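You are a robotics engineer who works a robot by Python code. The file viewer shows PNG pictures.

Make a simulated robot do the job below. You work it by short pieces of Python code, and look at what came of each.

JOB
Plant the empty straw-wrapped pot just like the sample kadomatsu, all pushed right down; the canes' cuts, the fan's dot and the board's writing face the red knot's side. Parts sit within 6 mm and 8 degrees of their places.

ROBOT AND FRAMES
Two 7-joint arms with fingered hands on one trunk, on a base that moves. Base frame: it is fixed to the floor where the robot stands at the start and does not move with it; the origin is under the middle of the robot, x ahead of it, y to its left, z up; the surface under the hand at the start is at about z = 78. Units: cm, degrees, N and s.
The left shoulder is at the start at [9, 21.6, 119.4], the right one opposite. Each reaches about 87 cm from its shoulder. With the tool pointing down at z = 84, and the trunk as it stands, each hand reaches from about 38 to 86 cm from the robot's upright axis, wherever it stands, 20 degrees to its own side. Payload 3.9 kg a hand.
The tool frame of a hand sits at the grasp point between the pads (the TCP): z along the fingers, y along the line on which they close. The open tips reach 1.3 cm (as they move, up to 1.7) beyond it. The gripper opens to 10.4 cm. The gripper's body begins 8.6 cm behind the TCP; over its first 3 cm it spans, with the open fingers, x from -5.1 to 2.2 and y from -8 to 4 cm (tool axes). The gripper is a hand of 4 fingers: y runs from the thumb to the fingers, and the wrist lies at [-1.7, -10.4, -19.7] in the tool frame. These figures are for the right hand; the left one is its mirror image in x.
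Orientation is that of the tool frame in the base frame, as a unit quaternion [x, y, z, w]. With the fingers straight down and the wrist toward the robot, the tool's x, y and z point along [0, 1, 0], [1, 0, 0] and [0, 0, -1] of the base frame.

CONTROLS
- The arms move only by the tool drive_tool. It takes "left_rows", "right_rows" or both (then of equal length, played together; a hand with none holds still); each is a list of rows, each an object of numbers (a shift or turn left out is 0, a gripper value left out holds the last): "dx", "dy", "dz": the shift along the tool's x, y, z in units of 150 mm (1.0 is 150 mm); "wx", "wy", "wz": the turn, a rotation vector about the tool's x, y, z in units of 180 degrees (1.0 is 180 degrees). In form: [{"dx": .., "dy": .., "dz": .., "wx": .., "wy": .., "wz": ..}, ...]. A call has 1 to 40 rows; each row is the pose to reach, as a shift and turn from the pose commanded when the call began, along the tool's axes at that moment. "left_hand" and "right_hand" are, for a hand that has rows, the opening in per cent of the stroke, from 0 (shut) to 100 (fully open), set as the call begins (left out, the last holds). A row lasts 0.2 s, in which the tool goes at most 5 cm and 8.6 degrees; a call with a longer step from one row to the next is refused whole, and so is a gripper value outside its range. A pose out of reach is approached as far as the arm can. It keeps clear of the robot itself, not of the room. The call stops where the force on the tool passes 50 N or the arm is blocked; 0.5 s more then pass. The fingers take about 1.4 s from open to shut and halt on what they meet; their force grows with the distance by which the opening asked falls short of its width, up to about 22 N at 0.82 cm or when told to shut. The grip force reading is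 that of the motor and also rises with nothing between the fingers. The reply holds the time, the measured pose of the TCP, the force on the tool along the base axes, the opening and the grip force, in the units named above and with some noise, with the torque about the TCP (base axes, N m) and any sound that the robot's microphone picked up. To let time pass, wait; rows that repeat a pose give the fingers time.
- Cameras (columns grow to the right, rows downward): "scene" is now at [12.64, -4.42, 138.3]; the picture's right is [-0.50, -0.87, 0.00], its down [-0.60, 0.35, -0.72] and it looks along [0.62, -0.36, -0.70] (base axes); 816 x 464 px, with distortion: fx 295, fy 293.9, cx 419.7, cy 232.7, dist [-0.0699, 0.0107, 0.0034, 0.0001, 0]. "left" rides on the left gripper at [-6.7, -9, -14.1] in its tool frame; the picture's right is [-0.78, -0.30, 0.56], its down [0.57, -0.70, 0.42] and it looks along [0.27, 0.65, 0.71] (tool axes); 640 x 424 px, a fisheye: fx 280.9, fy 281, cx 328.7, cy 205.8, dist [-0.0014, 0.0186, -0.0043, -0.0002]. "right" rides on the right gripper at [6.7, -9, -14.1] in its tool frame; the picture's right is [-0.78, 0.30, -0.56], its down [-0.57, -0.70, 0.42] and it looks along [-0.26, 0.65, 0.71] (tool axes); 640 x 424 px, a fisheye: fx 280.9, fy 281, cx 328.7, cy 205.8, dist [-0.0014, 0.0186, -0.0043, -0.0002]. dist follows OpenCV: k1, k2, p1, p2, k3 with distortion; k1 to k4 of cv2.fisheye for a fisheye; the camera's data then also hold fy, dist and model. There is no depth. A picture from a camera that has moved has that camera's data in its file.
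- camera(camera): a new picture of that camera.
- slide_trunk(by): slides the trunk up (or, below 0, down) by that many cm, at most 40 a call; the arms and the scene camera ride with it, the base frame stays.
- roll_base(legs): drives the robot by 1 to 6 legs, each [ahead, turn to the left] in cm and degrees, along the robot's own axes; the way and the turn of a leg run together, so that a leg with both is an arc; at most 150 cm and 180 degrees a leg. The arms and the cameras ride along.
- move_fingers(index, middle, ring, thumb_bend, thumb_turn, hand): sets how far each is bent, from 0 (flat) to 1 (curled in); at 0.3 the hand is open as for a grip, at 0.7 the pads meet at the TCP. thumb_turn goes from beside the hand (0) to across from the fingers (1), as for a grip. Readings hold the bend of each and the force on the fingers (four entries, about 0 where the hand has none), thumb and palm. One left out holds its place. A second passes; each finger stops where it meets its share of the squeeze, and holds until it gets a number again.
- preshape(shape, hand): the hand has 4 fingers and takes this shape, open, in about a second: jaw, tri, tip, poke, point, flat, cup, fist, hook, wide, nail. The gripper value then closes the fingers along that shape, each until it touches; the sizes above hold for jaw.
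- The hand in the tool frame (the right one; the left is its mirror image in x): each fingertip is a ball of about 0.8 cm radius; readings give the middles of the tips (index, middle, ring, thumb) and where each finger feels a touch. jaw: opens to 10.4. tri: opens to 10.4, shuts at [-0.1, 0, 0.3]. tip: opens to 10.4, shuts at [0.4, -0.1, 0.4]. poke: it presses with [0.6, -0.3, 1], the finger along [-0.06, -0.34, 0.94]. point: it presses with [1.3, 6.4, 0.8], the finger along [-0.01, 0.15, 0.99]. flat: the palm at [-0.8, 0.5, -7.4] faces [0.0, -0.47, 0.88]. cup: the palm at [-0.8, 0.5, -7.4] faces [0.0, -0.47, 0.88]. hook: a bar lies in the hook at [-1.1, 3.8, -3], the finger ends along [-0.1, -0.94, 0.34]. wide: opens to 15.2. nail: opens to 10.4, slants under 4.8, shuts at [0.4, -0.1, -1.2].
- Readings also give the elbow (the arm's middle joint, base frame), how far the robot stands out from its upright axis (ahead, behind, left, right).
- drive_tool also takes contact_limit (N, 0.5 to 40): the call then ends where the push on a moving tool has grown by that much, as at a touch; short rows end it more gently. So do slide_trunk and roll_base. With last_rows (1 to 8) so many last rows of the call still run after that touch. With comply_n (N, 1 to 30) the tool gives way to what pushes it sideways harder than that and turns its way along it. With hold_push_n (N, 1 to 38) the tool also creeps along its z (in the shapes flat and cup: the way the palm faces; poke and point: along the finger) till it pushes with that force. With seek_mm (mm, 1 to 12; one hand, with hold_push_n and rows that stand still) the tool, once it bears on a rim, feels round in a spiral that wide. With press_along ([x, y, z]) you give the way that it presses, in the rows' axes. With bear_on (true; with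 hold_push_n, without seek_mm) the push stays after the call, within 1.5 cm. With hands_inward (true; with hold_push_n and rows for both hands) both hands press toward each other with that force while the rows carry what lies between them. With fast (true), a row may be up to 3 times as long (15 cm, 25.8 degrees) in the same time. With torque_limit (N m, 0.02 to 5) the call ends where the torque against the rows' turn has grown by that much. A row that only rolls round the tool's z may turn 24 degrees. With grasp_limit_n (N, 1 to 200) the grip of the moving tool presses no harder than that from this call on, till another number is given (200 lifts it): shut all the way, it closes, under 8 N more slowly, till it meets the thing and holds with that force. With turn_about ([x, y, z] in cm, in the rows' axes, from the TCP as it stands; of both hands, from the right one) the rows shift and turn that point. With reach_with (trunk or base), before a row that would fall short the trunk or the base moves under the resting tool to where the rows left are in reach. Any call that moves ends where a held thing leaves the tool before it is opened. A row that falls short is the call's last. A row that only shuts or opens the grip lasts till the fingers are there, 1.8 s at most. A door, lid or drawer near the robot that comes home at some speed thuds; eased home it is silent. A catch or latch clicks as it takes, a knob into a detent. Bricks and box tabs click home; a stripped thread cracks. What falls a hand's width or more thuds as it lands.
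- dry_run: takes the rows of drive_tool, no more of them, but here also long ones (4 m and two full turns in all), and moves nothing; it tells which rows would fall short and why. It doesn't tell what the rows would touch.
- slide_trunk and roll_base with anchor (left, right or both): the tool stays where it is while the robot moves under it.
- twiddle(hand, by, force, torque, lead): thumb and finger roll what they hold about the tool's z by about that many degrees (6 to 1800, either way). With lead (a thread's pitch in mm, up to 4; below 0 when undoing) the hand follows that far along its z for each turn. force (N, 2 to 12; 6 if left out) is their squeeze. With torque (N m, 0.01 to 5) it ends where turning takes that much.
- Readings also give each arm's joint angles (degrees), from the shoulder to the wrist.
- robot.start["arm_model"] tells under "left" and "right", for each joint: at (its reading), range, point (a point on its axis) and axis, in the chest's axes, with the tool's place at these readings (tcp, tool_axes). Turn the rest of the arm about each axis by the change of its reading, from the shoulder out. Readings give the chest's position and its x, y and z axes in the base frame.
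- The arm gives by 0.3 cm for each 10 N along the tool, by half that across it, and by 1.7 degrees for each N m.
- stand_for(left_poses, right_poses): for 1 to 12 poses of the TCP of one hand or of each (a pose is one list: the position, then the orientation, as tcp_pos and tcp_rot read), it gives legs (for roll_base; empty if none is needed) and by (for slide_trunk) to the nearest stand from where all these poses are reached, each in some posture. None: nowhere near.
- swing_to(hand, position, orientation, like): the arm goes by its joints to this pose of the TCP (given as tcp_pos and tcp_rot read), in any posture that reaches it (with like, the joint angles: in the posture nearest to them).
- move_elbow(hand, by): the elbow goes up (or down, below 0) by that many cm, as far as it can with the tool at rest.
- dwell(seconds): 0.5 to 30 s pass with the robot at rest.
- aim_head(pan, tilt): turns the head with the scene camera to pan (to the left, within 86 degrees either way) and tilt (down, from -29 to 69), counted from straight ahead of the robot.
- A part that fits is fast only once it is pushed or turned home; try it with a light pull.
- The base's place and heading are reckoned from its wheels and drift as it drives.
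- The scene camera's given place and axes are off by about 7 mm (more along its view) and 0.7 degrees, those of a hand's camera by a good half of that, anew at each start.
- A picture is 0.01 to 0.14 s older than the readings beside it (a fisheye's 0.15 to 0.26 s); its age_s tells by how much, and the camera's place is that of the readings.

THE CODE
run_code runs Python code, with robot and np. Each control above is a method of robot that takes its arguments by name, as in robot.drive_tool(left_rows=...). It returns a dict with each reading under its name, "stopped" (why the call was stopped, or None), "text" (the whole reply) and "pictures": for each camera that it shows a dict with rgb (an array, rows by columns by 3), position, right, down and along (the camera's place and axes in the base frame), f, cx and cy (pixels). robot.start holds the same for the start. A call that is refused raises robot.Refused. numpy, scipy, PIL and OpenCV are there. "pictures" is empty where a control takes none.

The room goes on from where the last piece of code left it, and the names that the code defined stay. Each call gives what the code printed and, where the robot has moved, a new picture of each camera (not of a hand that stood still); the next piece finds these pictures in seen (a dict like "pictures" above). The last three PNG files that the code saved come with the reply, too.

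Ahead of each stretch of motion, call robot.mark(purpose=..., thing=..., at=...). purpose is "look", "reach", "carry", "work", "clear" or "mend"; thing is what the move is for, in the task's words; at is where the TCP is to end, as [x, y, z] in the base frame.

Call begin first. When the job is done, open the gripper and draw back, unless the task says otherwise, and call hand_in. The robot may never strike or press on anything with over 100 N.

Request:
begin()

```text
The code runs in /workdir/runs/start0.
time: 0.0
left_tcp_pos: [62.21, -0.23, 114.27]
left_tcp_rot: [0.707, 0.707, 0.0, 0.0]
left_wrist_force: [0.0, -0.3, 0.0]
left_wrist_torque: [0.0, -0.01, 0.01]
left_finger_gap: 10.38
left_finger_force: 0.2
left_shape: jaw
left_bend: [0.3, 0.3, 0.3, 0.3, 0.98]
left_finger forces: [0.1, 0.0, 0.1, 0.0, 0.0, 0.0]
left_fingertips: [[-1.22, 5.88, 0.31], [1.11, 5.98, 0.43], [3.45, 5.96, 0.01], [-0.01, -5.98, 0.15]]
left_joint angles: [95.9, 44.6, -62.2, 79.1, -110.2, 85.4, -126.1]
left_elbow: [35.64, 30.9, 126.64]
right_tcp_pos: [41.41, -44.34, 106.94]
right_tcp_rot: [0.707, 0.707, 0.0, 0.001]
right_wrist_force: [0.0, -0.8, 0.1]
right_wrist_torque: [-0.03, 0.01, -0.01]
right_finger_gap: 10.37
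right_finger_force: 0.1
right_shape: jaw
right_bend: [0.3, 0.3, 0.3, 0.3, 0.98]
right_finger forces: [0.0, 0.1, 0.0, 0.1, 0.0, 0.0]
right_fingertips: [[1.23, 5.82, 0.25], [-1.08, 6.0, 0.4], [-3.5, 5.93, 0.0], [0.02, -6.07, 0.14]]
right_joint angles: [-11.5, 57.0, 41.7, 134.7, 69.3, -96.7, 17.3]
right_elbow: [4.54, -47.33, 103.13]
trunk travel left (down, up): [-62.5, 31.5]
robot x, y, heading: [-0.36, -0.02, 0.1]
stands out: [69.9, 23.5, 38.1, 54.9]
chest position: [-0.02, 0.0, 117.28]
chest axes: [[1.0, 0.0, -0.0002], [0.0, 1.0, 0.0001], [0.0002, -0.0001, 1.0]]
head pan, tilt: [-30.0, 44.0]
at 0 s; pictures: scene, right, left
```

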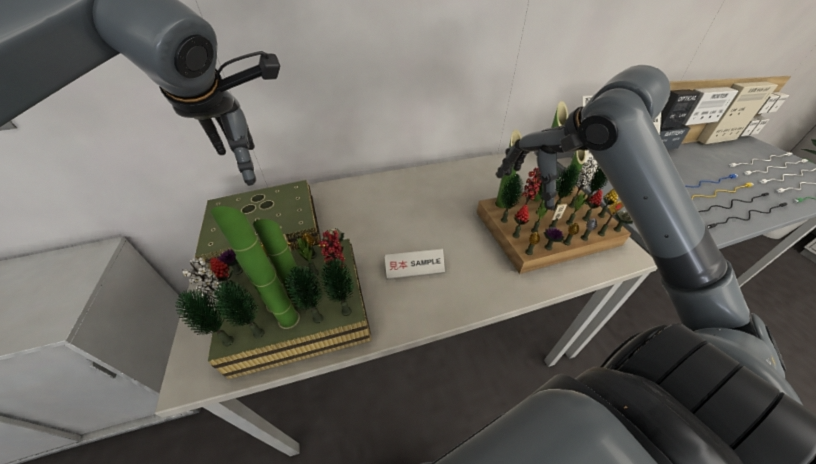

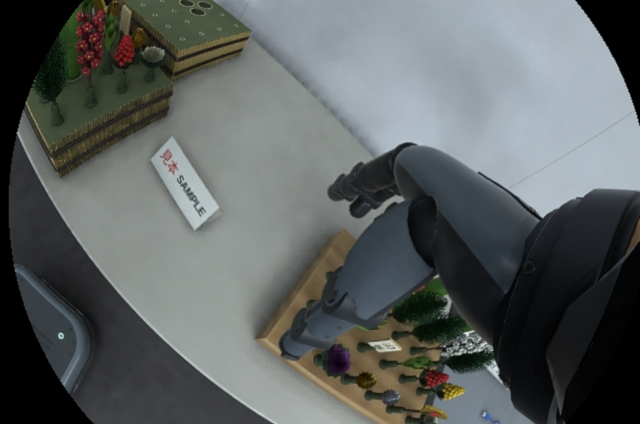

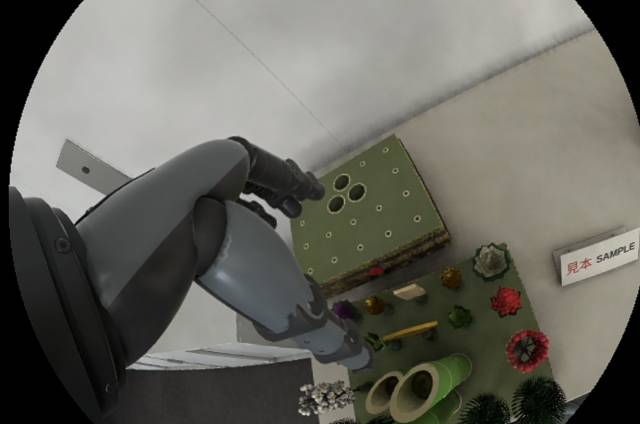

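```python
import numpy as np, cv2, json
from PIL import Image
print(robot.start.keys())
for k,v in robot.start.items():
    if k not in ('pictures','text'): print(k, v)
for k,p in robot.start['pictures'].items():
    print(k,{a:b for a,b in p.items() if a!='rgb'})
def crop(p,x0,y0,x1,y1,s,name):
    im=Image.fromarray(p['rgb'] if isinstance(p,dict) else p).crop((x0,y0,x1,y1)).resize((int((x1-x0)*s),int((y1-y0)*s)),Image.BICUBIC)
    im.save(name)
P0=robot.start['pictures']
crop(P0['scene'],160,160,400,390,4,'a.png')
crop(P0['scene'],460,80,680,290,5,'b.png')
crop(P0['left'],270,120,600,424,3.5,'c.png')
```

```text
dict_keys(['stopped', 'text', 'time', 'left_tcp_pos', 'left_tcp_rot', 'left_wrist_force', 'left_wrist_torque', 'left_finger_gap', 'left_finger_force', 'left_shape', 'left_bend', 'left_finger forces', 'left_fingertips', 'left_joint angles', 'left_elbow', 'right_tcp_pos', 'right_tcp_rot', 'right_wrist_force', 'right_wrist_torque', 'right_finger_gap', 'right_finger_force', 'right_shape', 'right_bend', 'right_finger forces', 'right_fingertips', 'right_joint angles', 'right_elbow', 'trunk travel left (down, up)', 'robot x, y, heading', 'stands out', 'chest position', 'chest axes', 'head pan, tilt', 'pictures', 'arm_model'])
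stopped None
time 0.0
left_tcp_pos [62.21, -0.23, 114.27]
left_tcp_rot [0.707, 0.707, 0.0, 0.0]
left_wrist_force [0.0, -0.3, 0.0]
left_wrist_torque [0.0, -0.01, 0.01]
left_finger_gap 10.38
left_finger_force 0.2
left_shape jaw
left_bend [0.3, 0.3, 0.3, 0.3, 0.98]
left_finger forces [0.1, 0.0, 0.1, 0.0, 0.0, 0.0]
left_fingertips [[-1.22, 5.88, 0.31], [1.11, 5.98, 0.43], [3.45, 5.96, 0.01], [-0.01, -5.98, 0.15]]
left_joint angles [95.9, 44.6, -62.2, 79.1, -110.2, 85.4, -126.1]
left_elbow [35.64, 30.9, 126.64]
right_tcp_pos [41.41, -44.34, 106.94]
right_tcp_rot [0.707, 0.707, 0.0, 0.001]
right_wrist_force [0.0, -0.8, 0.1]
right_wrist_torque [-0.03, 0.01, -0.01]
right_finger_gap 10.37
right_finger_force 0.1
right_shape jaw
right_bend [0.3, 0.3, 0.3, 0.3, 0.98]
right_finger forces [0.0, 0.1, 0.0, 0.1, 0.0, 0.0]
right_fingertips [[1.23, 5.82, 0.25], [-1.08, 6.0, 0.4], [-3.5, 5.93, 0.0], [0.02, -6.07, 0.14]]
right_joint angles [-11.5, 57.0, 41.7, 134.7, 69.3, -96.7, 17.3]
right_elbow [4.54, -47.33, 103.13]
trunk travel left (down, up) [-62.5, 31.5]
robot x, y, heading [-0.36, -0.02, 0.1]
stands out [69.9, 23.5, 38.1, 54.9]
chest position [-0.02, 0.0, 117.28]
chest axes [[1.0, 0.0, -0.0002], [0.0, 1.0, 0.0001], [0.0002, -0.0001, 1.0]]
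head pan, tilt [-30.0, 44.0]
arm_model {'left': {'at': [95.94, 44.56, -62.17, 79.07, -110.19, 85.42, -126.09], 'range': [[-66.0, 170.0], [-23.0, 147.0], [-147.0, 147.0], [2.0, 144.0], [-164.0, 164.0], [-115.0, 115.0], [-172.0, 172.0]], 'point': [[6.98, 15.37, 0.01], [9.02, 21.65, 2.17], [16.69, 25.22, 4.11], [35.62, 30.89, 9.39], [43.65, 23.81, 13.07], [51.66, 1.52, 16.79], [54.97, 1.52, 12.39]], 'axis': [[0.0, -0.9554, -0.2954], [-0.1037, -0.2938, 0.9502], [-0.8832, -0.4121, -0.2238], [0.3052, -0.1428, -0.9415], [-0.517, 0.8055, -0.2897], [0.6453, 0.5891, 0.4864], [-0.6019, 0.0, 0.7985]], 'slides': [False, False, False, False, False, False, False], 'tcp': [62.1, -0.16, -2.87], 'tool_axes': [[0.0, 1.0, -0.0001], [1.0, 0.0, 0.0002], [0.0002, -0.0001, -1.0]]}, 'right': {'at': [-11.48, 56.96, 41.74, 134.72, 69.26, -96.66, 17.33], 'range': [[-66.0, 170.0], [-23.0, 147.0], [-147.0, 147.0], [2.0, 144.0], [-164.0, 164.0], [-115.0, 115.0], [-172.0, 172.0]], 'point': [[6.98, -15.34, 0.01], [6.57, -22.28, 0.05], [5.25, -29.51, -4.55], [4.58, -47.61, -14.07], [13.46, -47.0, -7.1], [30.86, -46.02, 9.37], [34.17, -46.02, 4.98]], 'axis': [[0.0, -0.9553, 0.2956], [-0.98, 0.0588, 0.19], [-0.1529, -0.8338, -0.5304], [-0.5576, -0.3704, 0.7429], [0.6873, 0.2959, 0.6634], [0.2379, -0.9546, 0.1793], [0.602, 0.0, -0.7985]], 'slides': [False, False, False, False, False, False, False], 'tcp': [41.3, -44.34, -10.28], 'tool_axes': [[-0.0001, 1.0, -0.0001], [1.0, 0.0001, 0.0002], [0.0002, -0.0001, -1.0]]}}
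scene {'position': array([ 12.64,  -4.42, 138.3 ]), 'right': array([-0.4999, -0.8661,  0.    ]), 'down': array([-0.6022,  0.3476, -0.7187]), 'along': array([ 0.6225, -0.3593, -0.6953]), 'f': 295.0, 'cx': 419.7, 'cy': 232.7, 'fy': 293.9, 'dist': array([-0.0699,  0.0107,  0.0034,  0.0001,  0.    ]), 'model': 'radial', 'age_s': 0.043}
right {'position': array([ 32.37, -37.72, 120.9 ]), 'right': array([ 0.2955, -0.7759,  0.5574]), 'down': array([-0.7013, -0.5723, -0.425 ]), 'along': array([ 0.6487, -0.2653, -0.7133]), 'f': 280.9, 'cx': 328.7, 'cy': 205.8, 'fy': 281.0, 'dist': array([-0.0014,  0.0186, -0.0043, -0.0002]), 'model': 'fisheye', 'age_s': 0.225}
left {'position': array([ 53.16,  -6.87, 128.57]), 'right': array([-0.2962, -0.7753, -0.5578]), 'down': array([-0.7016,  0.5729, -0.4237]), 'along': array([ 0.6481,  0.2658, -0.7137]), 'f': 280.9, 'cx': 328.7, 'cy': 205.8, 'fy': 281.0, 'dist': array([-0.0014,  0.0186, -0.0043, -0.0002]), 'model': 'fisheye', 'age_s': 0.166}
at 0 s; pictures: a.png, b.png, c.png
```

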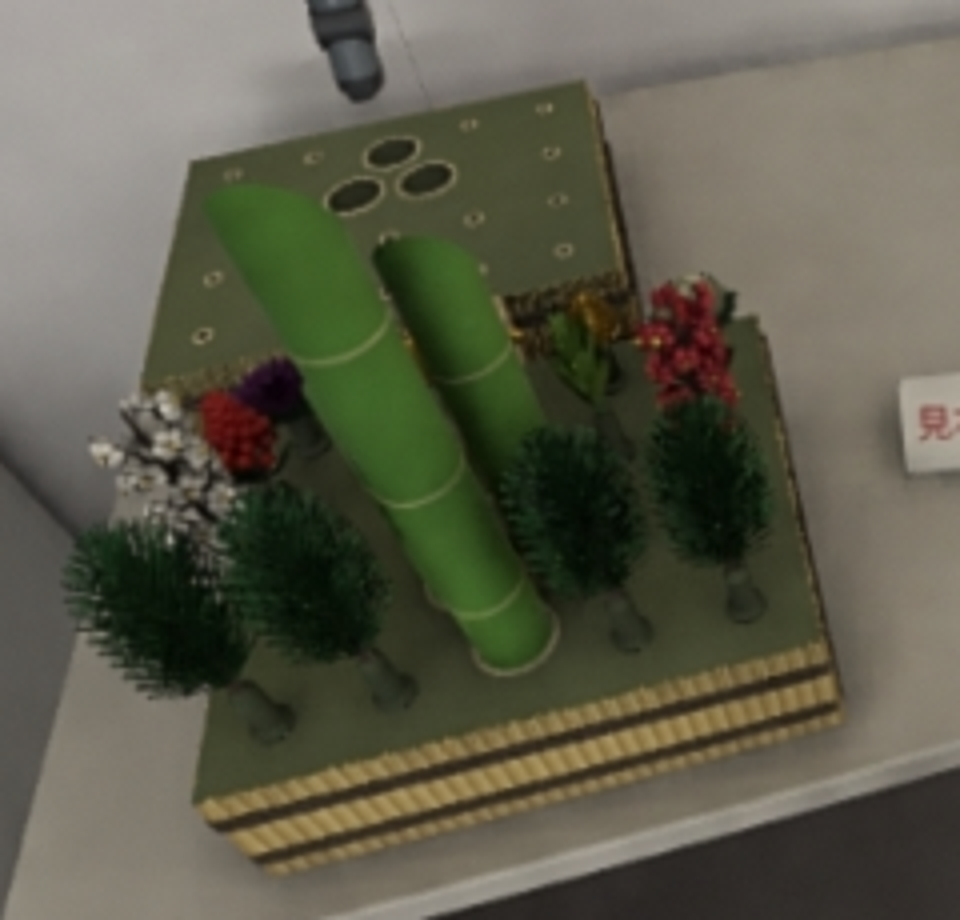

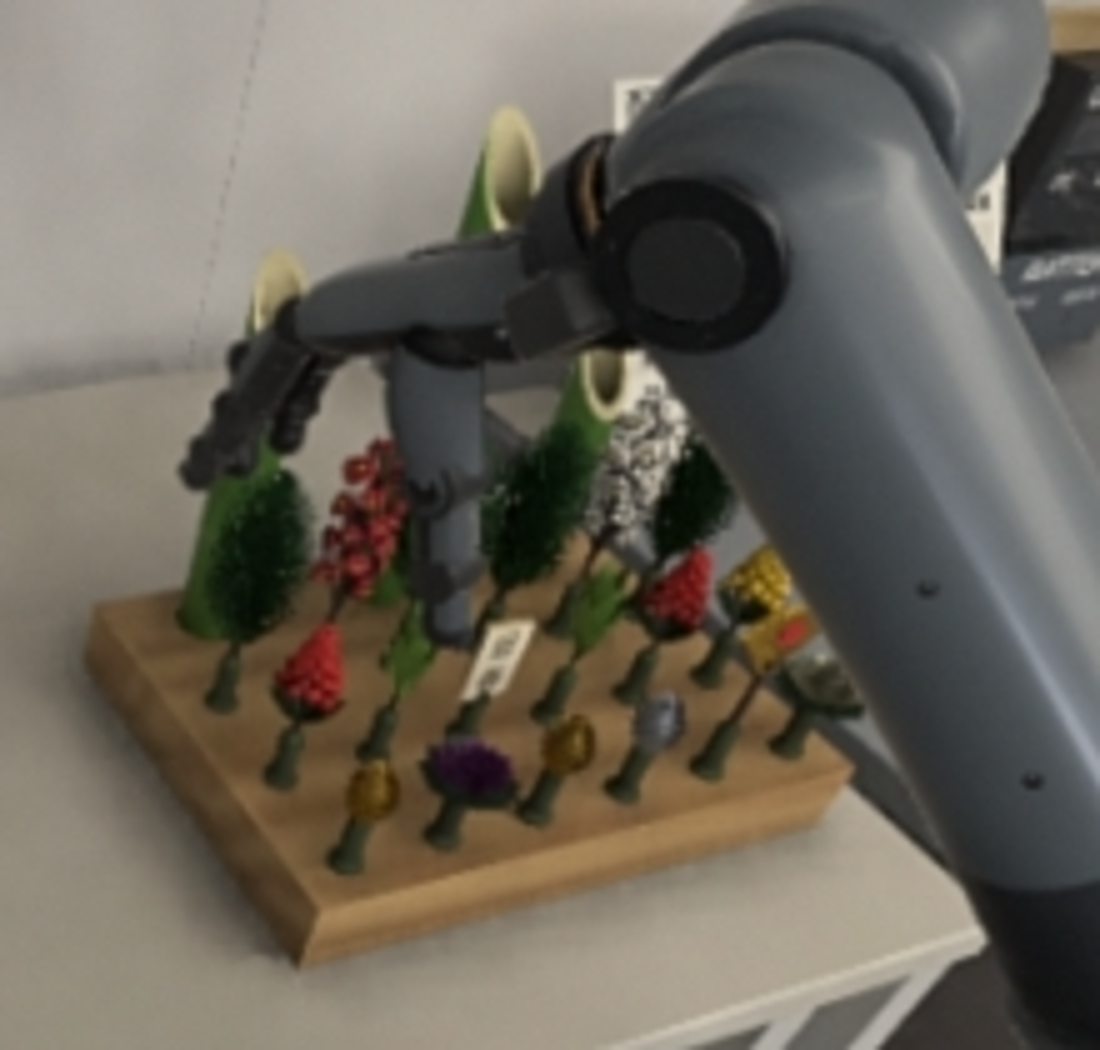

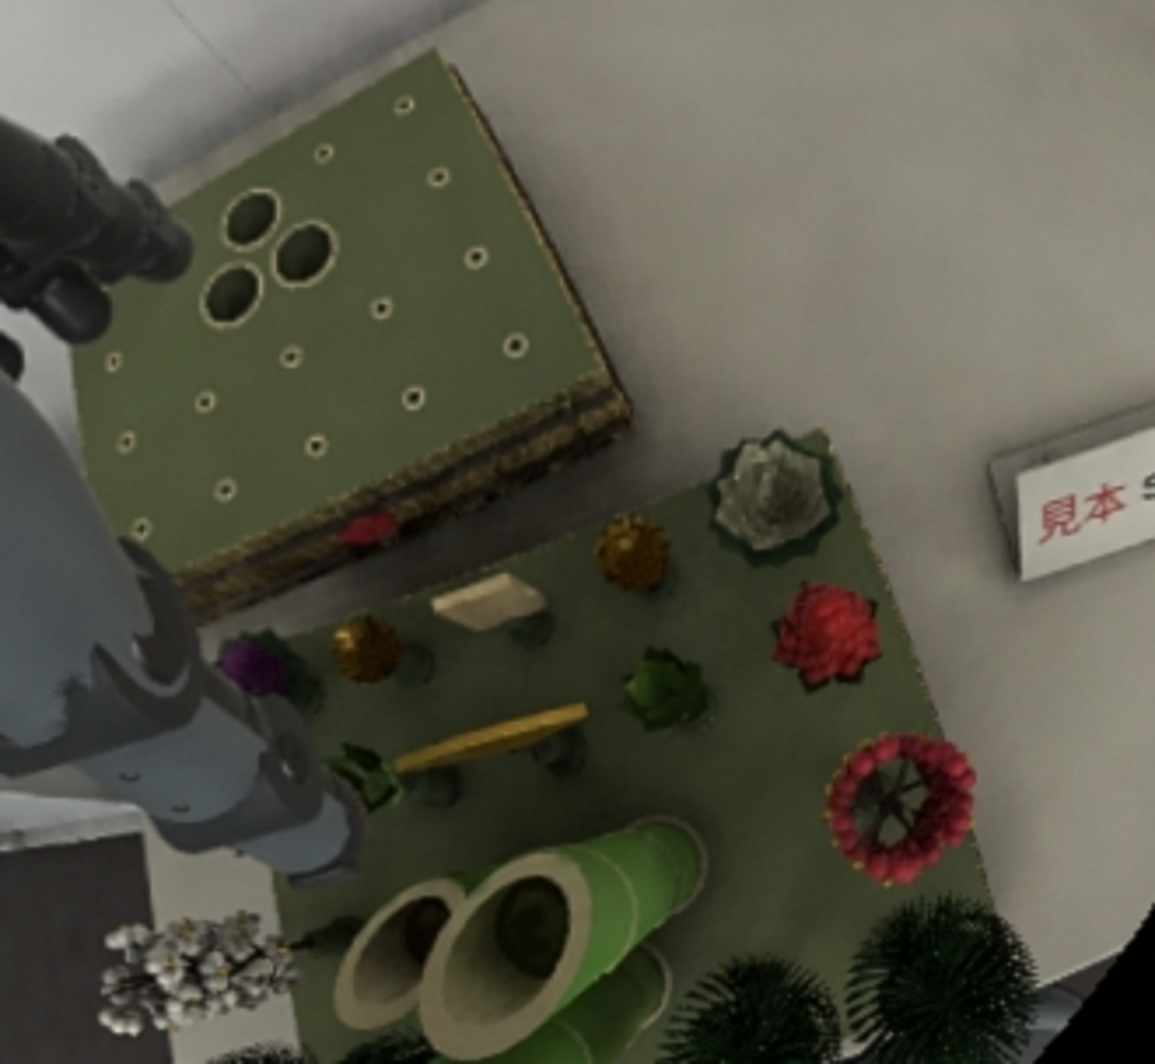

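```python
from scipy.spatial.transform import Rotation as Rot
from scipy.optimize import least_squares
np.set_printoptions(precision=2,suppress=True,linewidth=160)
def K(p): return np.array([[p['f'],0,p['cx']],[0,p['fy'],p['cy']],[0,0,1.]])
def Rm(p):
    R=np.array([p['right'],p['down'],p['along']]).T
    u,s,vt=np.linalg.svd(R); return u@vt
def proj(p,X):
    X=np.atleast_2d(np.array(X,float)); c=(X-p['position'])@Rm(p)
    d=p['dist']
    if p['model']=='fisheye':
        r=np.hypot(c[:,0],c[:,1]); th=np.arctan2(r,c[:,2])
        td=th*(1+d[0]*th**2+d[1]*th**4+d[2]*th**6+d[3]*th**8)
        s=td/np.maximum(r,1e-9); x=c[:,0]*s;y=c[:,1]*s
    else:
        a=c[:,0]/c[:,2];b=c[:,1]/c[:,2];r2=a*a+b*b
        k=1+d[0]*r2+d[1]*r2*r2+d[4]*r2**3
        x=a*k+2*d[2]*a*b+d[3]*(r2+2*a*a); y=b*k+d[2]*(r2+2*b*b)+2*d[3]*a*b
    return np.c_[x*p['f']+p['cx'],y*p['fy']+p['cy']]
def ray(p,uv):
    uv=np.atleast_2d(np.array(uv,float)); d=p['dist']
    x=(uv[:,0]-p['cx'])/p['f'];y=(uv[:,1]-p['cy'])/p['fy']
    if p['model']=='fisheye':
        td=np.hypot(x,y); th=td.copy()
        for i in range(20): th=td/(1+d[0]*th**2+d[1]*th**4+d[2]*th**6+d[3]*th**8)
        s=np.sin(th)/np.maximum(td,1e-9); c=np.c_[x*s,y*s,np.cos(th)]
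    else:
        a=x.copy();b=y.copy()
        for i in range(30):
            r2=a*a+b*b;k=1+d[0]*r2+d[1]*r2*r2+d[4]*r2**3
            a,b=(x-2*d[2]*a*b-d[3]*(r2+2*a*a))/k,(y-d[2]*(r2+2*b*b)-2*d[3]*a*b)/k
        c=np.c_[a,b,np.ones_like(a)]; c/=np.linalg.norm(c,axis=1)[:,None]
    return c@Rm(p).T
def onz(p,uv,z):
    r=ray(p,uv); t=(z-p['position'][2])/r[:,2]; return p['position']+r*t[:,None]
def tri(obs):
    A=np.zeros((3,3));b=np.zeros(3);rs=[]
    for p,uv in obs:
        r=ray(p,uv)[0];M=np.eye(3)-np.outer(r,r);A+=M;b+=M@p['position'];rs.append(M)
    X=np.linalg.solve(A,b)
    return X,[round(float(np.linalg.norm(M@(X-p['position']))),2) for M,(p,uv) in zip(rs,obs)]
def snap(cam,n=4):
    ps=[]
    for i in range(n):
        r=robot.camera(camera=cam); ps.append(r['pictures'][cam])
    p=dict(ps[-1]); p['rgb']=np.mean([q['rgb'].astype(float) for q in ps],0).round().astype(np.uint8); return p
S=P0['scene'];L=P0['left'];Rr=P0['right']
sc=lambda u,v:(160+u/4-.5,160+v/4-.5); lc=lambda u,v:(270+u/3.5-.5,120+v/3.5-.5)
pairs=[((544,108),(404,104)),((470,124),(323,152)),((551,152),(438,176)),((558,200),(476,257)),((564,250),(515,344)),((474,218),(381,308)),((391,153),(252,219)),((427,179),(304,254)),((355,196),(232,294)),((203,335),(141,527)),((213,278),(126,441)),((586,81),(436,49))]
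for a,b in pairs: print(tri([(S,sc(*a)),(L,lc(*b))]))
crop(Rr,20,0,260,190,4.5,'a.png')
crop(Rr,250,220,520,424,4,'b.png')
```

```text
(array([92.56, -7.89, 88.65]), [0.36, 0.36])
(array([92.8 , -2.62, 89.11]), [0.44, 0.44])
(array([86.78, -7.06, 88.68]), [0.4, 0.4])
(array([81.2 , -6.25, 88.6 ]), [0.38, 0.38])
(array([75.96, -5.44, 88.53]), [0.33, 0.33])
(array([81.63, -0.92, 89.09]), [0.38, 0.38])
(array([91.4 ,  2.84, 89.62]), [0.36, 0.36])
(array([87.07,  1.13, 89.52]), [0.41, 0.41])
(array([87.74,  5.73, 89.56]), [0.4, 0.4])
(array([78.3 , 15.47, 89.71]), [0.33, 0.33])
(array([83.39, 14.66, 89.87]), [0.35, 0.35])
(array([ 94.95, -11.46,  88.35]), [0.45, 0.45])
at 0 s; pictures: a.png, b.png
```

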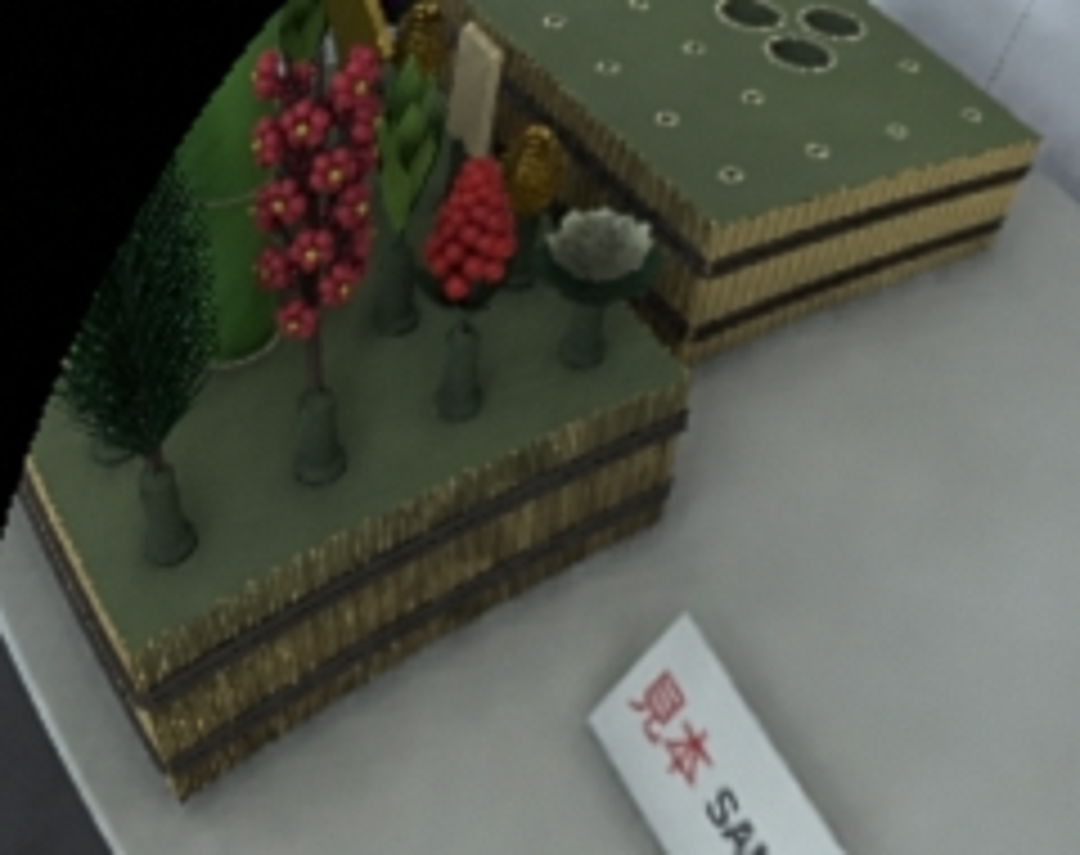

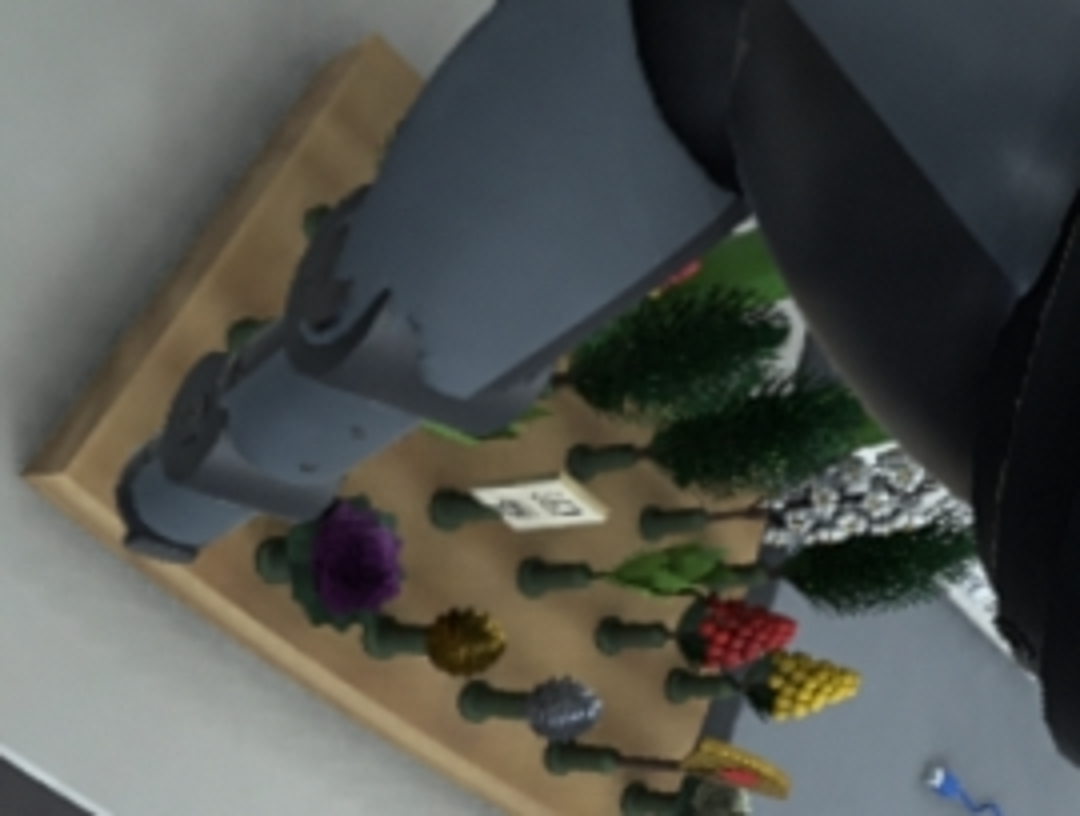

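```python
S1=snap('scene',6);L1=snap('left',6);R1=snap('right',6)
print(S1['position'],L1['position'],R1['position'])
def rect(p,x0,x1,y0,y1,z,s=20):
    xs=np.arange(x1,x0,-1/s);ys=np.arange(y1,y0,-1/s)
    X,Y=np.meshgrid(xs,ys,indexing='ij')
    uv=proj(p,np.c_[X.ravel(),Y.ravel(),np.full(X.size,z)]).astype(np.float32)
    return cv2.remap(p['rgb'],uv[:,0].reshape(X.shape),uv[:,1].reshape(X.shape),cv2.INTER_CUBIC)
def grid(im,x0,x1,y0,y1,s,step=5):
    im=np.ascontiguousarray(im)
    for x in np.arange(np.ceil(x0/step)*step,x1,step):
        v=int((x1-x)*s);cv2.line(im,(0,v),(8,v),(255,255,0),1);cv2.putText(im,str(int(x)),(10,v+4),0,.4,(255,255,0),1)
    for y in np.arange(np.ceil(y0/step)*step,y1,step):
        u=int((y1-y)*s);cv2.line(im,(u,0),(u,8),(255,255,0),1);cv2.putText(im,str(int(y)),(u-8,20),0,.4,(255,255,0),1)
    return im
def gam(im,g=0.7): return (255*(im/255.)**g).astype(np.uint8)
a=(35,100,-18,24)
ims=[grid(gam(rect(p,*a,89,12)),*a,12) for p in (S1,L1,R1)]
Image.fromarray(np.hstack(ims)).save('a.png')
a=(15,105,-100,35)
Image.fromarray(grid(rect(S1,*a,78,8),*a,8,10)).save('b.png')
```

```text
[ 12.64  -4.42 138.3 ] [ 53.16  -6.87 128.57] [ 32.37 -37.72 120.9 ]
at 0 s; pictures: a.png, b.png
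```

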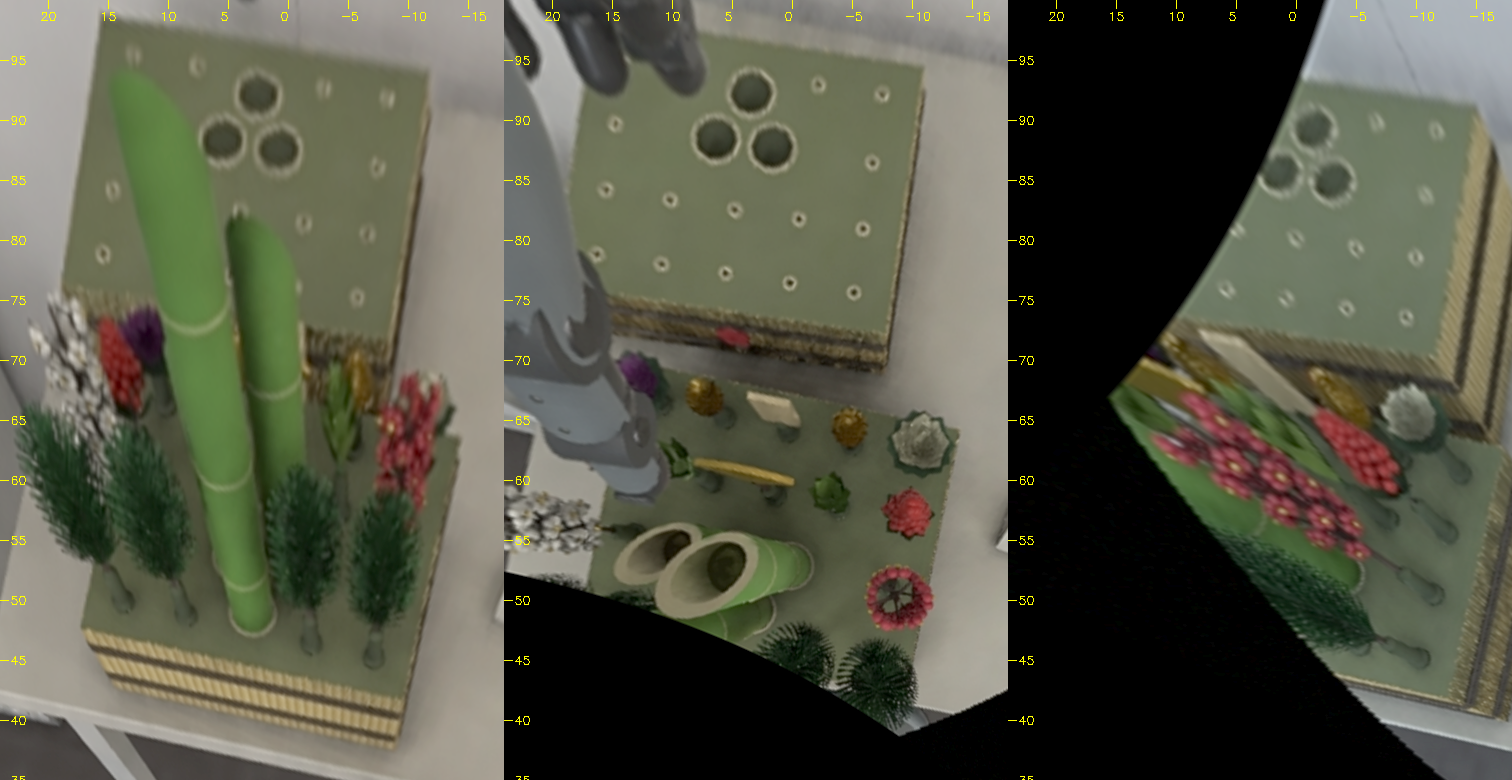

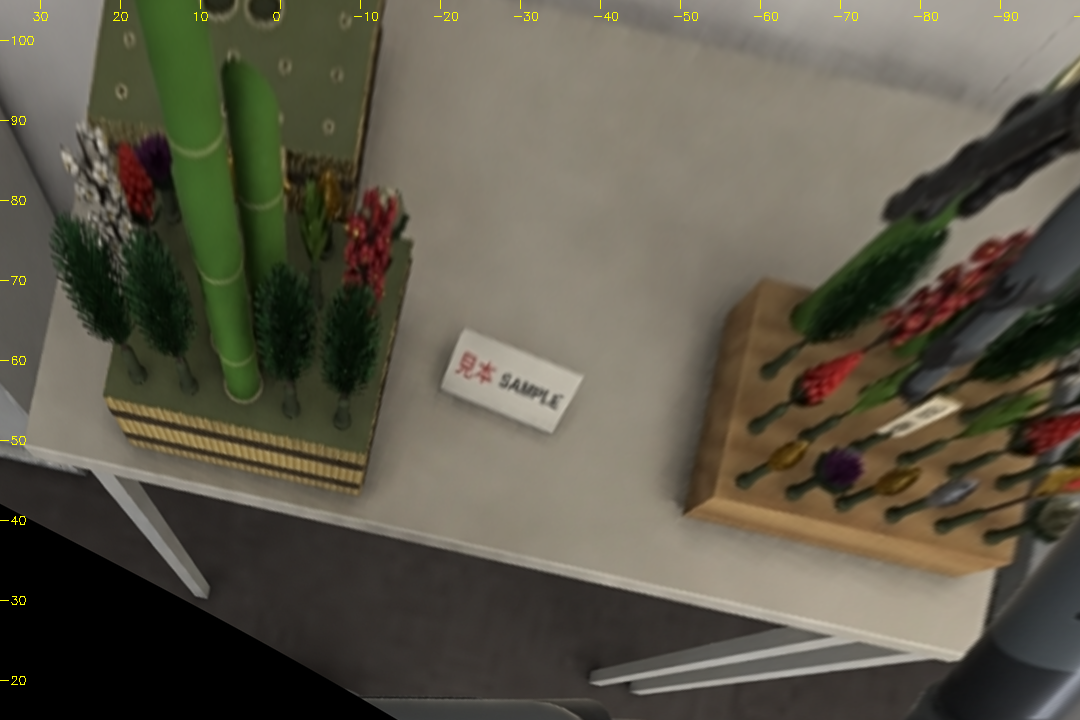

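```python
from scipy import ndimage as ndi
def patch(p,c,h,s):
    n=int(h*s); g=np.arange(-n,n+1)/s
    X,Y=np.meshgrid(c[0]-g,c[1]-g,indexing='ij')
    uv=proj(p,np.c_[X.ravel(),Y.ravel(),np.full(X.size,c[2])]).astype(np.float32)
    return cv2.remap(p['rgb'].astype(np.float32),uv[:,0].reshape(X.shape),uv[:,1].reshape(X.shape),cv2.INTER_CUBIC)
def ringfit(p,c,r,search=0.8,s=25,w=0.16):
    c=np.array(c,float)
    im=patch(p,c,r+0.45+search,s)[...,0]
    n=int((r+0.45)*s);g=np.arange(-n,n+1)/s;rr=np.hypot(*np.meshgrid(g,g))
    T=np.exp(-(rr-r)**2/2/w**2).astype(np.float32)
    m=cv2.matchTemplate(im,T,cv2.TM_CCOEFF_NORMED)
    i,j=np.unravel_index(m.argmax(),m.shape)
    di=dj=0
    if 0<i<m.shape[0]-1 and 0<j<m.shape[1]-1:
        di=.5*(m[i-1,j]-m[i+1,j])/(m[i-1,j]-2*m[i,j]+m[i+1,j]);dj=.5*(m[i,j-1]-m[i,j+1])/(m[i,j-1]-2*m[i,j]+m[i,j+1])
    X=c-np.array([(i+di-(m.shape[0]-1)/2)/s,(j+dj-(m.shape[1]-1)/2)/s,0])
    return X,proj(p,X)[0],float(m.max())
def px2(u,v,k): return [100-v/12,24-(u-504*k)/12,89]
# names: (row,col): row 0 front..3 back ; col -2..2 (+ = left, +y)
clicks={0:{(3,2):(134,54),(3,1):(198,66),(3,-1):(323,89),(3,-2):(387,98),(2,-2):(377,167),(1,-2):(367,233),(0,-2):(357,297),(1,-1):(303,223),(1,2):(113,190),(0,2):(103,254),'cB':(258,94),'cR':(278,151),'cL':(223,141)},
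1:{(3,-1):(818,85),(3,-2):(882,94),(2,-2):(872,162),(1,-2):(863,229),(0,-2):(853,292),(1,-1):(799,219),(1,0):(735,210),(1,1):(670,200),(1,2):(606,190),(2,2):(615,124),(0,-1):(789,283),(0,0):(726,273),(0,1):(661,264),'cB':(752,92),'cR':(772,148),'cL':(716,138)},
2:{(3,-1):(1376,122),(3,-2):(1437,131),(2,-2):(1426,195),(1,-2):(1415,257),(0,-2):(1405,317),(1,-1):(1355,248),(1,0):(1295,238),(0,-1):(1346,308),(0,0):(1286,299),(0,1):(1227,290),'cR':(1332,182)}}
OBS=[]
for k,p,nm in ((0,S1,'scene'),(1,L1,'left'),(2,R1,'right')):
    for key,(u,v) in clicks[k].items():
        X,uv,q=ringfit(p,px2(u,v,k),1.85 if isinstance(key,str) else 0.45,0.4)
        OBS.append((nm,p,key,uv)); print(nm,key,X,round(q,2))
def corr(p,m):
    q=dict(p);R=Rm(p);R2=R@Rot.from_rotvec(np.radians(m[3:6])).as_matrix()
    q['position']=p['position']+R@m[:3];q['right'],q['down'],q['along']=R2.T;return q
def holeloc(key,g):
    if key=='cB': return np.array([g[4],0])
    if key=='cL': return np.array([g[5],g[6]])
    if key=='cR': return np.array([g[5],-g[6]])
    return np.array([[0,g[1],g[2],g[3]][key[0]],key[1]*g[0]])
def hole(key,pose,g):
    a=np.radians(pose[3]);l=holeloc(key,g)
    return np.array([pose[0]+l[0]*np.cos(a)-l[1]*np.sin(a),pose[1]+l[0]*np.sin(a)+l[1]*np.cos(a),pose[2]])
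def res(x):
    M={'scene':x[0:6],'left':x[6:12],'right':x[12:18]};pose=x[18:22];g=x[22:29]
    r=[]
    for nm,p,key,uv in OBS: r+=list((proj(corr(p,M[nm]),hole(key,pose,g))[0]-uv)/0.2)
    r+=list(x[0:6]/np.array([.4,.4,.6,.4,.4,.4]))+list(x[6:18]/0.25)
    return np.array(r)
x0=np.r_[np.zeros(18),78,5.5,87,-9,5.5,5.5,11,16.5,15.5,11.5,2.4]
sol=least_squares(res,x0);x=sol.x
print(x[:18].reshape(3,6),x[18:22],x[22:],np.std(sol.fun[:-18])*.2)
print(np.sqrt(np.diag(np.linalg.inv(sol.jac.T@sol.jac))))
```

```text
scene (3, 2) [95.48 12.91 89.  ] 0.79
scene (3, 1) [94.53  7.6  89.  ] 0.73
scene (3, -1) [92.66 -2.96 89.  ] 0.82
scene (3, -2) [91.82 -8.24 89.  ] 0.79
scene (2, -2) [86.05 -7.42 89.  ] 0.8
scene (1, -2) [80.54 -6.57 89.  ] 0.78
scene (0, -2) [75.25 -5.76 89.  ] 0.93
scene (1, -1) [81.44 -1.29 89.  ] 0.78
scene (1, 2) [84.19 14.64 89.  ] 0.86
scene (0, 2) [78.83 15.43 89.  ] 0.83
scene cB [92.11  2.52 89.  ] 0.65
scene cR [87.55  0.81 89.  ] 0.64
scene cL [88.31  5.49 89.  ] 0.62
left (3, -1) [92.96 -2.17 89.  ] 0.91
left (3, -2) [92.16 -7.49 89.  ] 0.89
left (2, -2) [86.46 -6.67 89.  ] 0.94
left (1, -2) [80.96 -5.88 89.  ] 0.95
left (0, -2) [75.66 -5.12 89.  ] 0.91
left (1, -1) [81.77 -0.54 89.  ] 0.91
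left (1, 0) [82.54  4.8  89.  ] 0.9
left (1, 1) [83.37 10.18 89.  ] 0.91
left (1, 2) [84.22 15.53 89.  ] 0.91
left (2, 2) [89.69 14.74 89.  ] 0.94
left (0, -1) [76.45  0.22 89.  ] 0.89
left (0, 0) [77.25  5.57 89.  ] 0.9
left (0, 1) [78.03 10.9  89.  ] 0.93
left cB [92.27  3.4  89.  ] 0.68
left cR [87.72  1.67 89.  ] 0.67
left cL [88.41  6.35 89.  ] 0.65
right (3, -1) [89.79 -6.7  89.  ] 0.79
right (3, -2) [ 89.1  -11.67  89.  ] 0.83
right (2, -2) [ 83.73 -10.78  89.  ] 0.8
right (1, -2) [78.57 -9.95 89.  ] 0.88
right (0, -2) [73.58 -9.13 89.  ] 0.88
right (1, -1) [79.35 -4.95 89.  ] 0.84
right (1, 0) [80.18  0.02 89.  ] 0.79
right (0, -1) [74.33 -4.2  89.  ] 0.9
right (0, 0) [75.15  0.84 89.  ] 0.78
right (0, 1) [75.94  5.83 89.  ] 0.78
right cR [84.96 -3.01 89.  ] 0.69
[[ 0.05  0.01 -0.69 -0.17  0.32 -0.64]
 [ 0.45 -0.18  0.63  0.22  0.55  0.03]
 [ 0.01 -0.16 -0.66  0.59 -0.35 -0.14]] [78.25  5.13 87.19 -8.61] [ 5.53  5.5  11.19 17.1  15.55 11.21  2.43] 0.07199681573956243
[0.25 0.27 0.38 0.17 0.17 0.15 0.22 0.19 0.21 0.19 0.15 0.17 0.21 0.22 0.2  0.15 0.16 0.15 0.4  0.31 0.4  0.18 0.05 0.05 0.11 0.16 0.15 0.11 0.03]
at 0 s; pictures: none, as the robot has not moved
```

```python
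MNT={'scene':x[0:6].copy(),'left':x[6:12].copy(),'right':x[12:18].copy()};POT=x[18:22].copy();G=x[22:29].copy()
Sc,Lc,Rc=corr(S1,MNT['scene']),corr(L1,MNT['left']),corr(R1,MNT['right'])
sb=lambda u,v:(460+u/5-.5,80+v/5-.5); rb=lambda u,v:(250+u/4-.5,220+v/4-.5); ra=lambda u,v:(20+u/4.5-.5,v/4.5-.5)
for n,a,b in [('corner top',(318,905),(62,475)),('corner bot',(300,966),(22,470)),('back corner',(97,608),(380,33)),('purple base',(441,836),(275,560)),('gold2 base',(535,813),(382,637)),('silver base',(622,790),(478,702)),('fan base',(707,768),(562,757)),('white base',(786,746),(640,800)),('board base',(460,730),(448,509)),('sasa2',(547,710),(535,577)),('berry2',(628,692),(614,636)),('yellow',(707,677),(683,686)),
 ('gold2 head',(568,742),(465,642)),('purple head',(470,767),(357,555)),('berry2 top',(706,551),(795,630)),('fan dot',(793,632),(740,777)),('board topL',(490,622),(558,476)),('board topR',(534,620),(606,520))]:
    print(n,*tri([(Sc,sb(*a)),(Rc,rb(*b))]))
print('sample')
for n,obs in [('pine base',[(Sc,sc(745,603)),(Rc,ra(170,545))]),('cab',[(Lc,lc(775,495)),(Rc,ra(600,238))]),('berry top',[(Lc,lc(828,632)),(Rc,ra(484,160))]),('gold top',[(Lc,lc(632,550)),(Rc,ra(537,127)),(Sc,sc(580,295))]),('plum top',[(Lc,lc(902,808)),(Rc,ra(318,65))]),('corner',[(Sc,sc(826,645)),(Rc,ra(135,662))]),('corner bot',[(Sc,sc(843,720)),(Rc,ra(182,798))]),('corner2',[(Lc,lc(826,430)),(Rc,ra(690,378)),(Sc,sc(760,317))]),('mid cane tip',[(Lc,lc(455,1057)),(Sc,sc(400,240))])]:
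    print(n,*tri(obs))
a=(25,75,-95,-40)
Image.fromarray(np.hstack([grid(gam(rect(p,*a,82.5,14)),*a,14) for p in (Sc,Rc)])).save('a.png')
crop(gam(R1['rgb']),30,0,180,140,7,'b.png')
```

```text
corner top [ 39.67 -49.9   84.26] [0.05, 0.05]
corner bot [ 39.85 -50.19  79.25] [0.24, 0.24]
back corner [ 64.56 -55.65  83.56] [0.14, 0.14]
purple base [ 40.2  -59.05  84.02] [0.11, 0.11]
gold2 base [ 39.01 -65.02  83.79] [0.16, 0.16]
silver base [ 37.84 -70.93  83.65] [0.13, 0.13]
fan base [ 36.56 -76.71  83.67] [0.16, 0.16]
white base [ 35.54 -83.08  83.31] [0.12, 0.12]
board base [ 45.01 -65.61  84.67] [0.05, 0.05]
sasa2 [ 43.78 -71.3   84.68] [0.12, 0.12]
berry2 [ 42.76 -77.57  84.17] [0.1, 0.1]
yellow [ 41.83 -84.57  83.15] [0.09, 0.09]
gold2 head [ 38.94 -64.65  89.2 ] [0.13, 0.13]
purple head [ 40.55 -59.48  88.53] [0.13, 0.13]
berry2 top [ 42.83 -78.21  93.89] [0.22, 0.22]
fan dot [ 36.32 -76.69  93.53] [0.21, 0.21]
board topL [ 44.51 -62.95  93.71] [0.14, 0.14]
board topR [ 44.5  -67.15  92.24] [0.09, 0.09]
sample
pine base [45.79 -7.36 87.12] [0.1, 0.1]
cab [ 62.28 -11.    92.71] [0.0, 0.0]
berry top [56.88 -9.74 97.46] [0.27, 0.27]
gold top [63.29 -5.63 94.4 ] [0.15, 0.12, 0.21]
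plum top [ 51.45  -8.6  102.28] [0.01, 0.01]
corner [ 42.2  -10.    86.63] [0.08, 0.08]
corner bot [42.14 -9.96 78.72] [0.07, 0.07]
corner2 [ 64.59 -14.93  87.17] [0.02, 0.1, 0.11]
mid cane tip [ 51.66   0.35 110.16] [0.19, 0.19]
at 0 s; pictures: a.png, b.png
```

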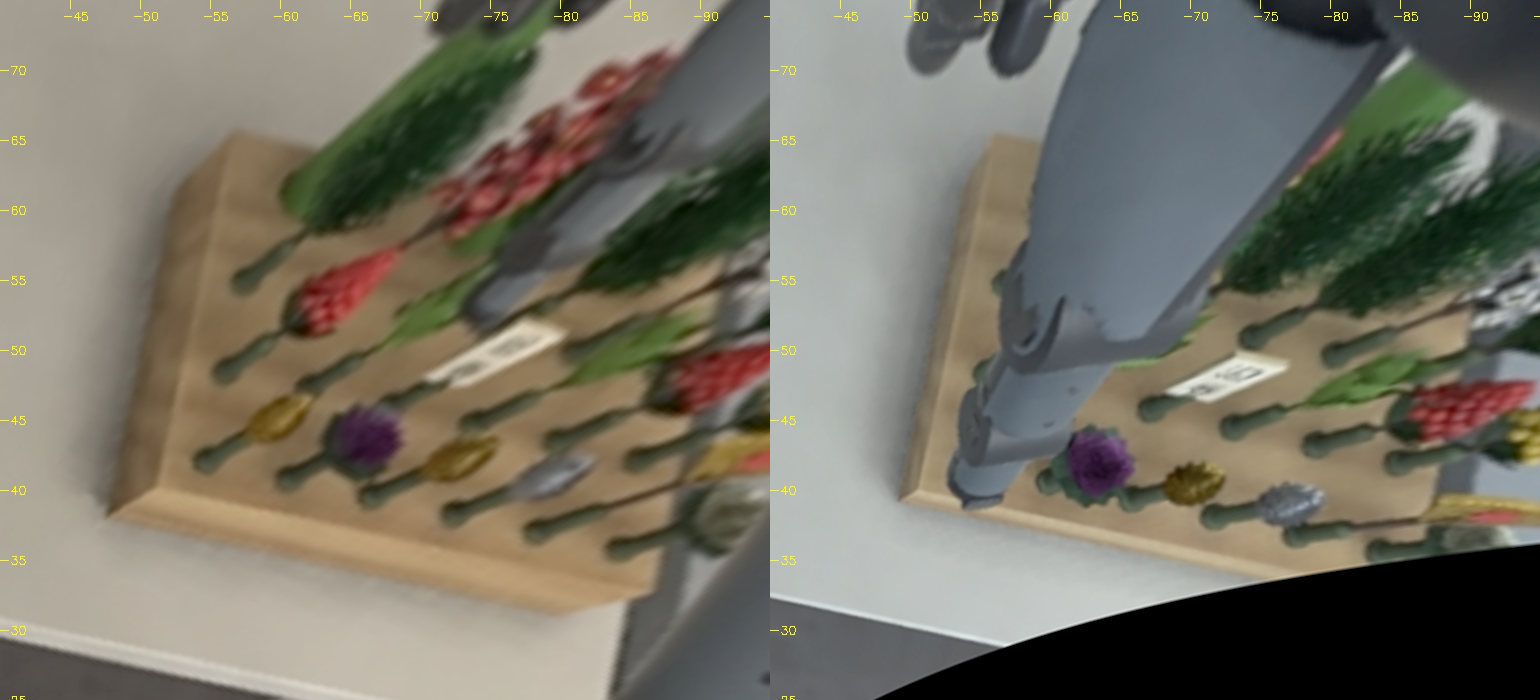

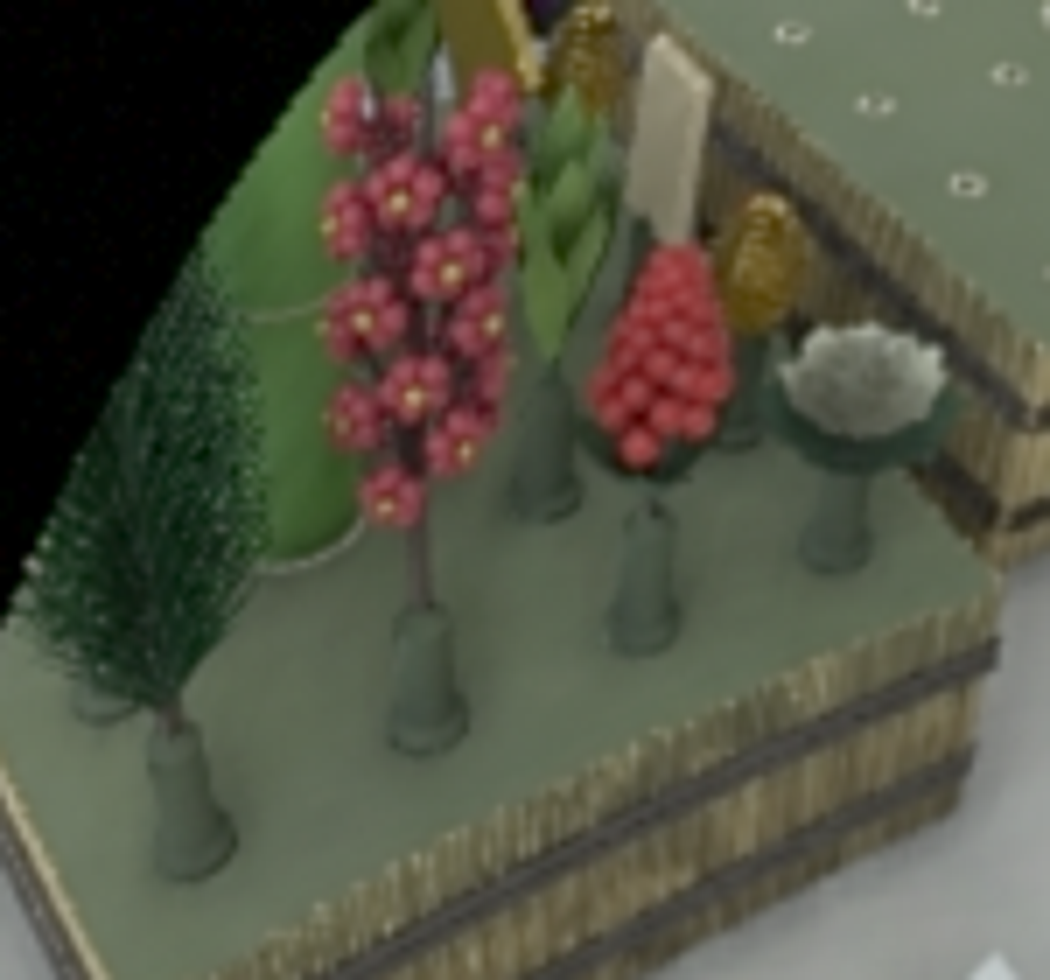

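```python
AM=robot.start['arm_model']
def fk(side,q,pts=False):
    m=AM[side];R=np.eye(3);t=np.zeros(3);P=[];A=[]
    for i in range(7):
        a=np.array(m['axis'][i]);a=a/np.linalg.norm(a);p=np.array(m['point'][i])
        P.append(R@p+t);A.append(R@a)
        Ri=Rot.from_rotvec(a*np.radians(q[i]-m['at'][i])).as_matrix()
        t=R@(p-Ri@p)+t;R=R@Ri
    T=R@np.array(m['tcp'])+t;RT=R@np.array(m['tool_axes']).T
    return (T,RT,np.array(P),np.array(A)) if pts else (T,RT)
T,RT,Pj,Aj=fk('right',AM['right']['at'],True)
print(T,RT);print((Pj-T)@RT);print(Aj@RT)
def closest(p1,a1,p2,a2):
    n=np.cross(a1,a2);t=np.linalg.solve(np.c_[a1,-a2,n],p2-p1);return p1+t[0]*a1,p2+t[1]*a2
for i in range(6): print(i,*closest(Pj[i],Aj[i],Pj[i+1],Aj[i+1]))
def Rdown(yaw):
    # tool z down, tool y at azimuth yaw (deg)
    a=np.radians(yaw);y=np.array([np.cos(a),np.sin(a),0]);z=np.array([0,0,-1.]);return np.c_[np.cross(y,z),y,z]
def quat(R): return [float(v) for v in Rot.from_matrix(R).as_quat()]
poses=[[95.5,13,100]+quat(Rdown(30)),[79.5,16,92]+quat(Rdown(35)),[35.5,-83,88]+quat(Rdown(-100)),[42,-53,89]+quat(Rdown(-100)),[48.5,-86.5,97]+quat(Rdown(-100)),[58,-72,116]+quat(Rdown(0)),[93,3,118]+quat(Rdown(3))]
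print(robot.stand_for(right_poses=poses))
print(robot.stand_for(right_poses=poses[:2]+poses[-1:]))
crop(gam(S1['rgb']),130,20,300,200,5,'a.png')
crop(gam(S1['rgb']),480,60,680,230,5,'b.png')
```

```text
[ 41.3  -44.34 -10.28] [[-0.  1.  0.]
 [ 1.  0. -0.]
 [-0.  0. -1.]]
[[ 29.   -34.32 -10.3 ]
 [ 22.06 -34.73 -10.34]
 [ 14.83 -36.05  -5.74]
 [ -3.27 -36.72   3.78]
 [ -2.66 -27.84  -3.19]
 [ -1.68 -10.44 -19.65]
 [ -1.68  -7.13 -15.26]]
[[-0.96 -0.   -0.3 ]
 [ 0.06 -0.98 -0.19]
 [-0.83 -0.15  0.53]
 [-0.37 -0.56 -0.74]
 [ 0.3   0.69 -0.66]
 [-0.95  0.24 -0.18]
 [ 0.    0.6   0.8 ]]
0 [  6.98 -21.68   1.97] [  6.57 -22.28   0.05]
1 [  6.58 -22.28   0.05] [  6.58 -22.28   0.05]
2 [  2.15 -46.39 -15.29] [  4.58 -47.61 -14.07]
3 [  4.58 -47.61 -14.07] [  5.96 -50.23 -14.34]
4 [ 29.39 -40.14   8.27] [ 29.4  -40.14   8.27]
5 [ 30.86 -46.02   9.37] [ 30.86 -46.02   9.37]
{'stopped': None, 'text': 'legs: [[0.0, -14.0], [30.92, 0.0], [0.0, 44.0]]\nby: 10.0', 'legs': [[0.0, -14.0], [30.92, 0.0], [0.0, 44.0]], 'by': 10.0, 'pictures': {}}
{'stopped': None, 'text': 'legs: [[0.0, 18.4], [23.72, 0.0], [0.0, 11.6]]\nby: 0.0', 'legs': [[0.0, 18.4], [23.72, 0.0], [0.0, 11.6]], 'by': 0.0, 'pictures': {}}
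at 0 s; pictures: scene, a.png, b.png
```

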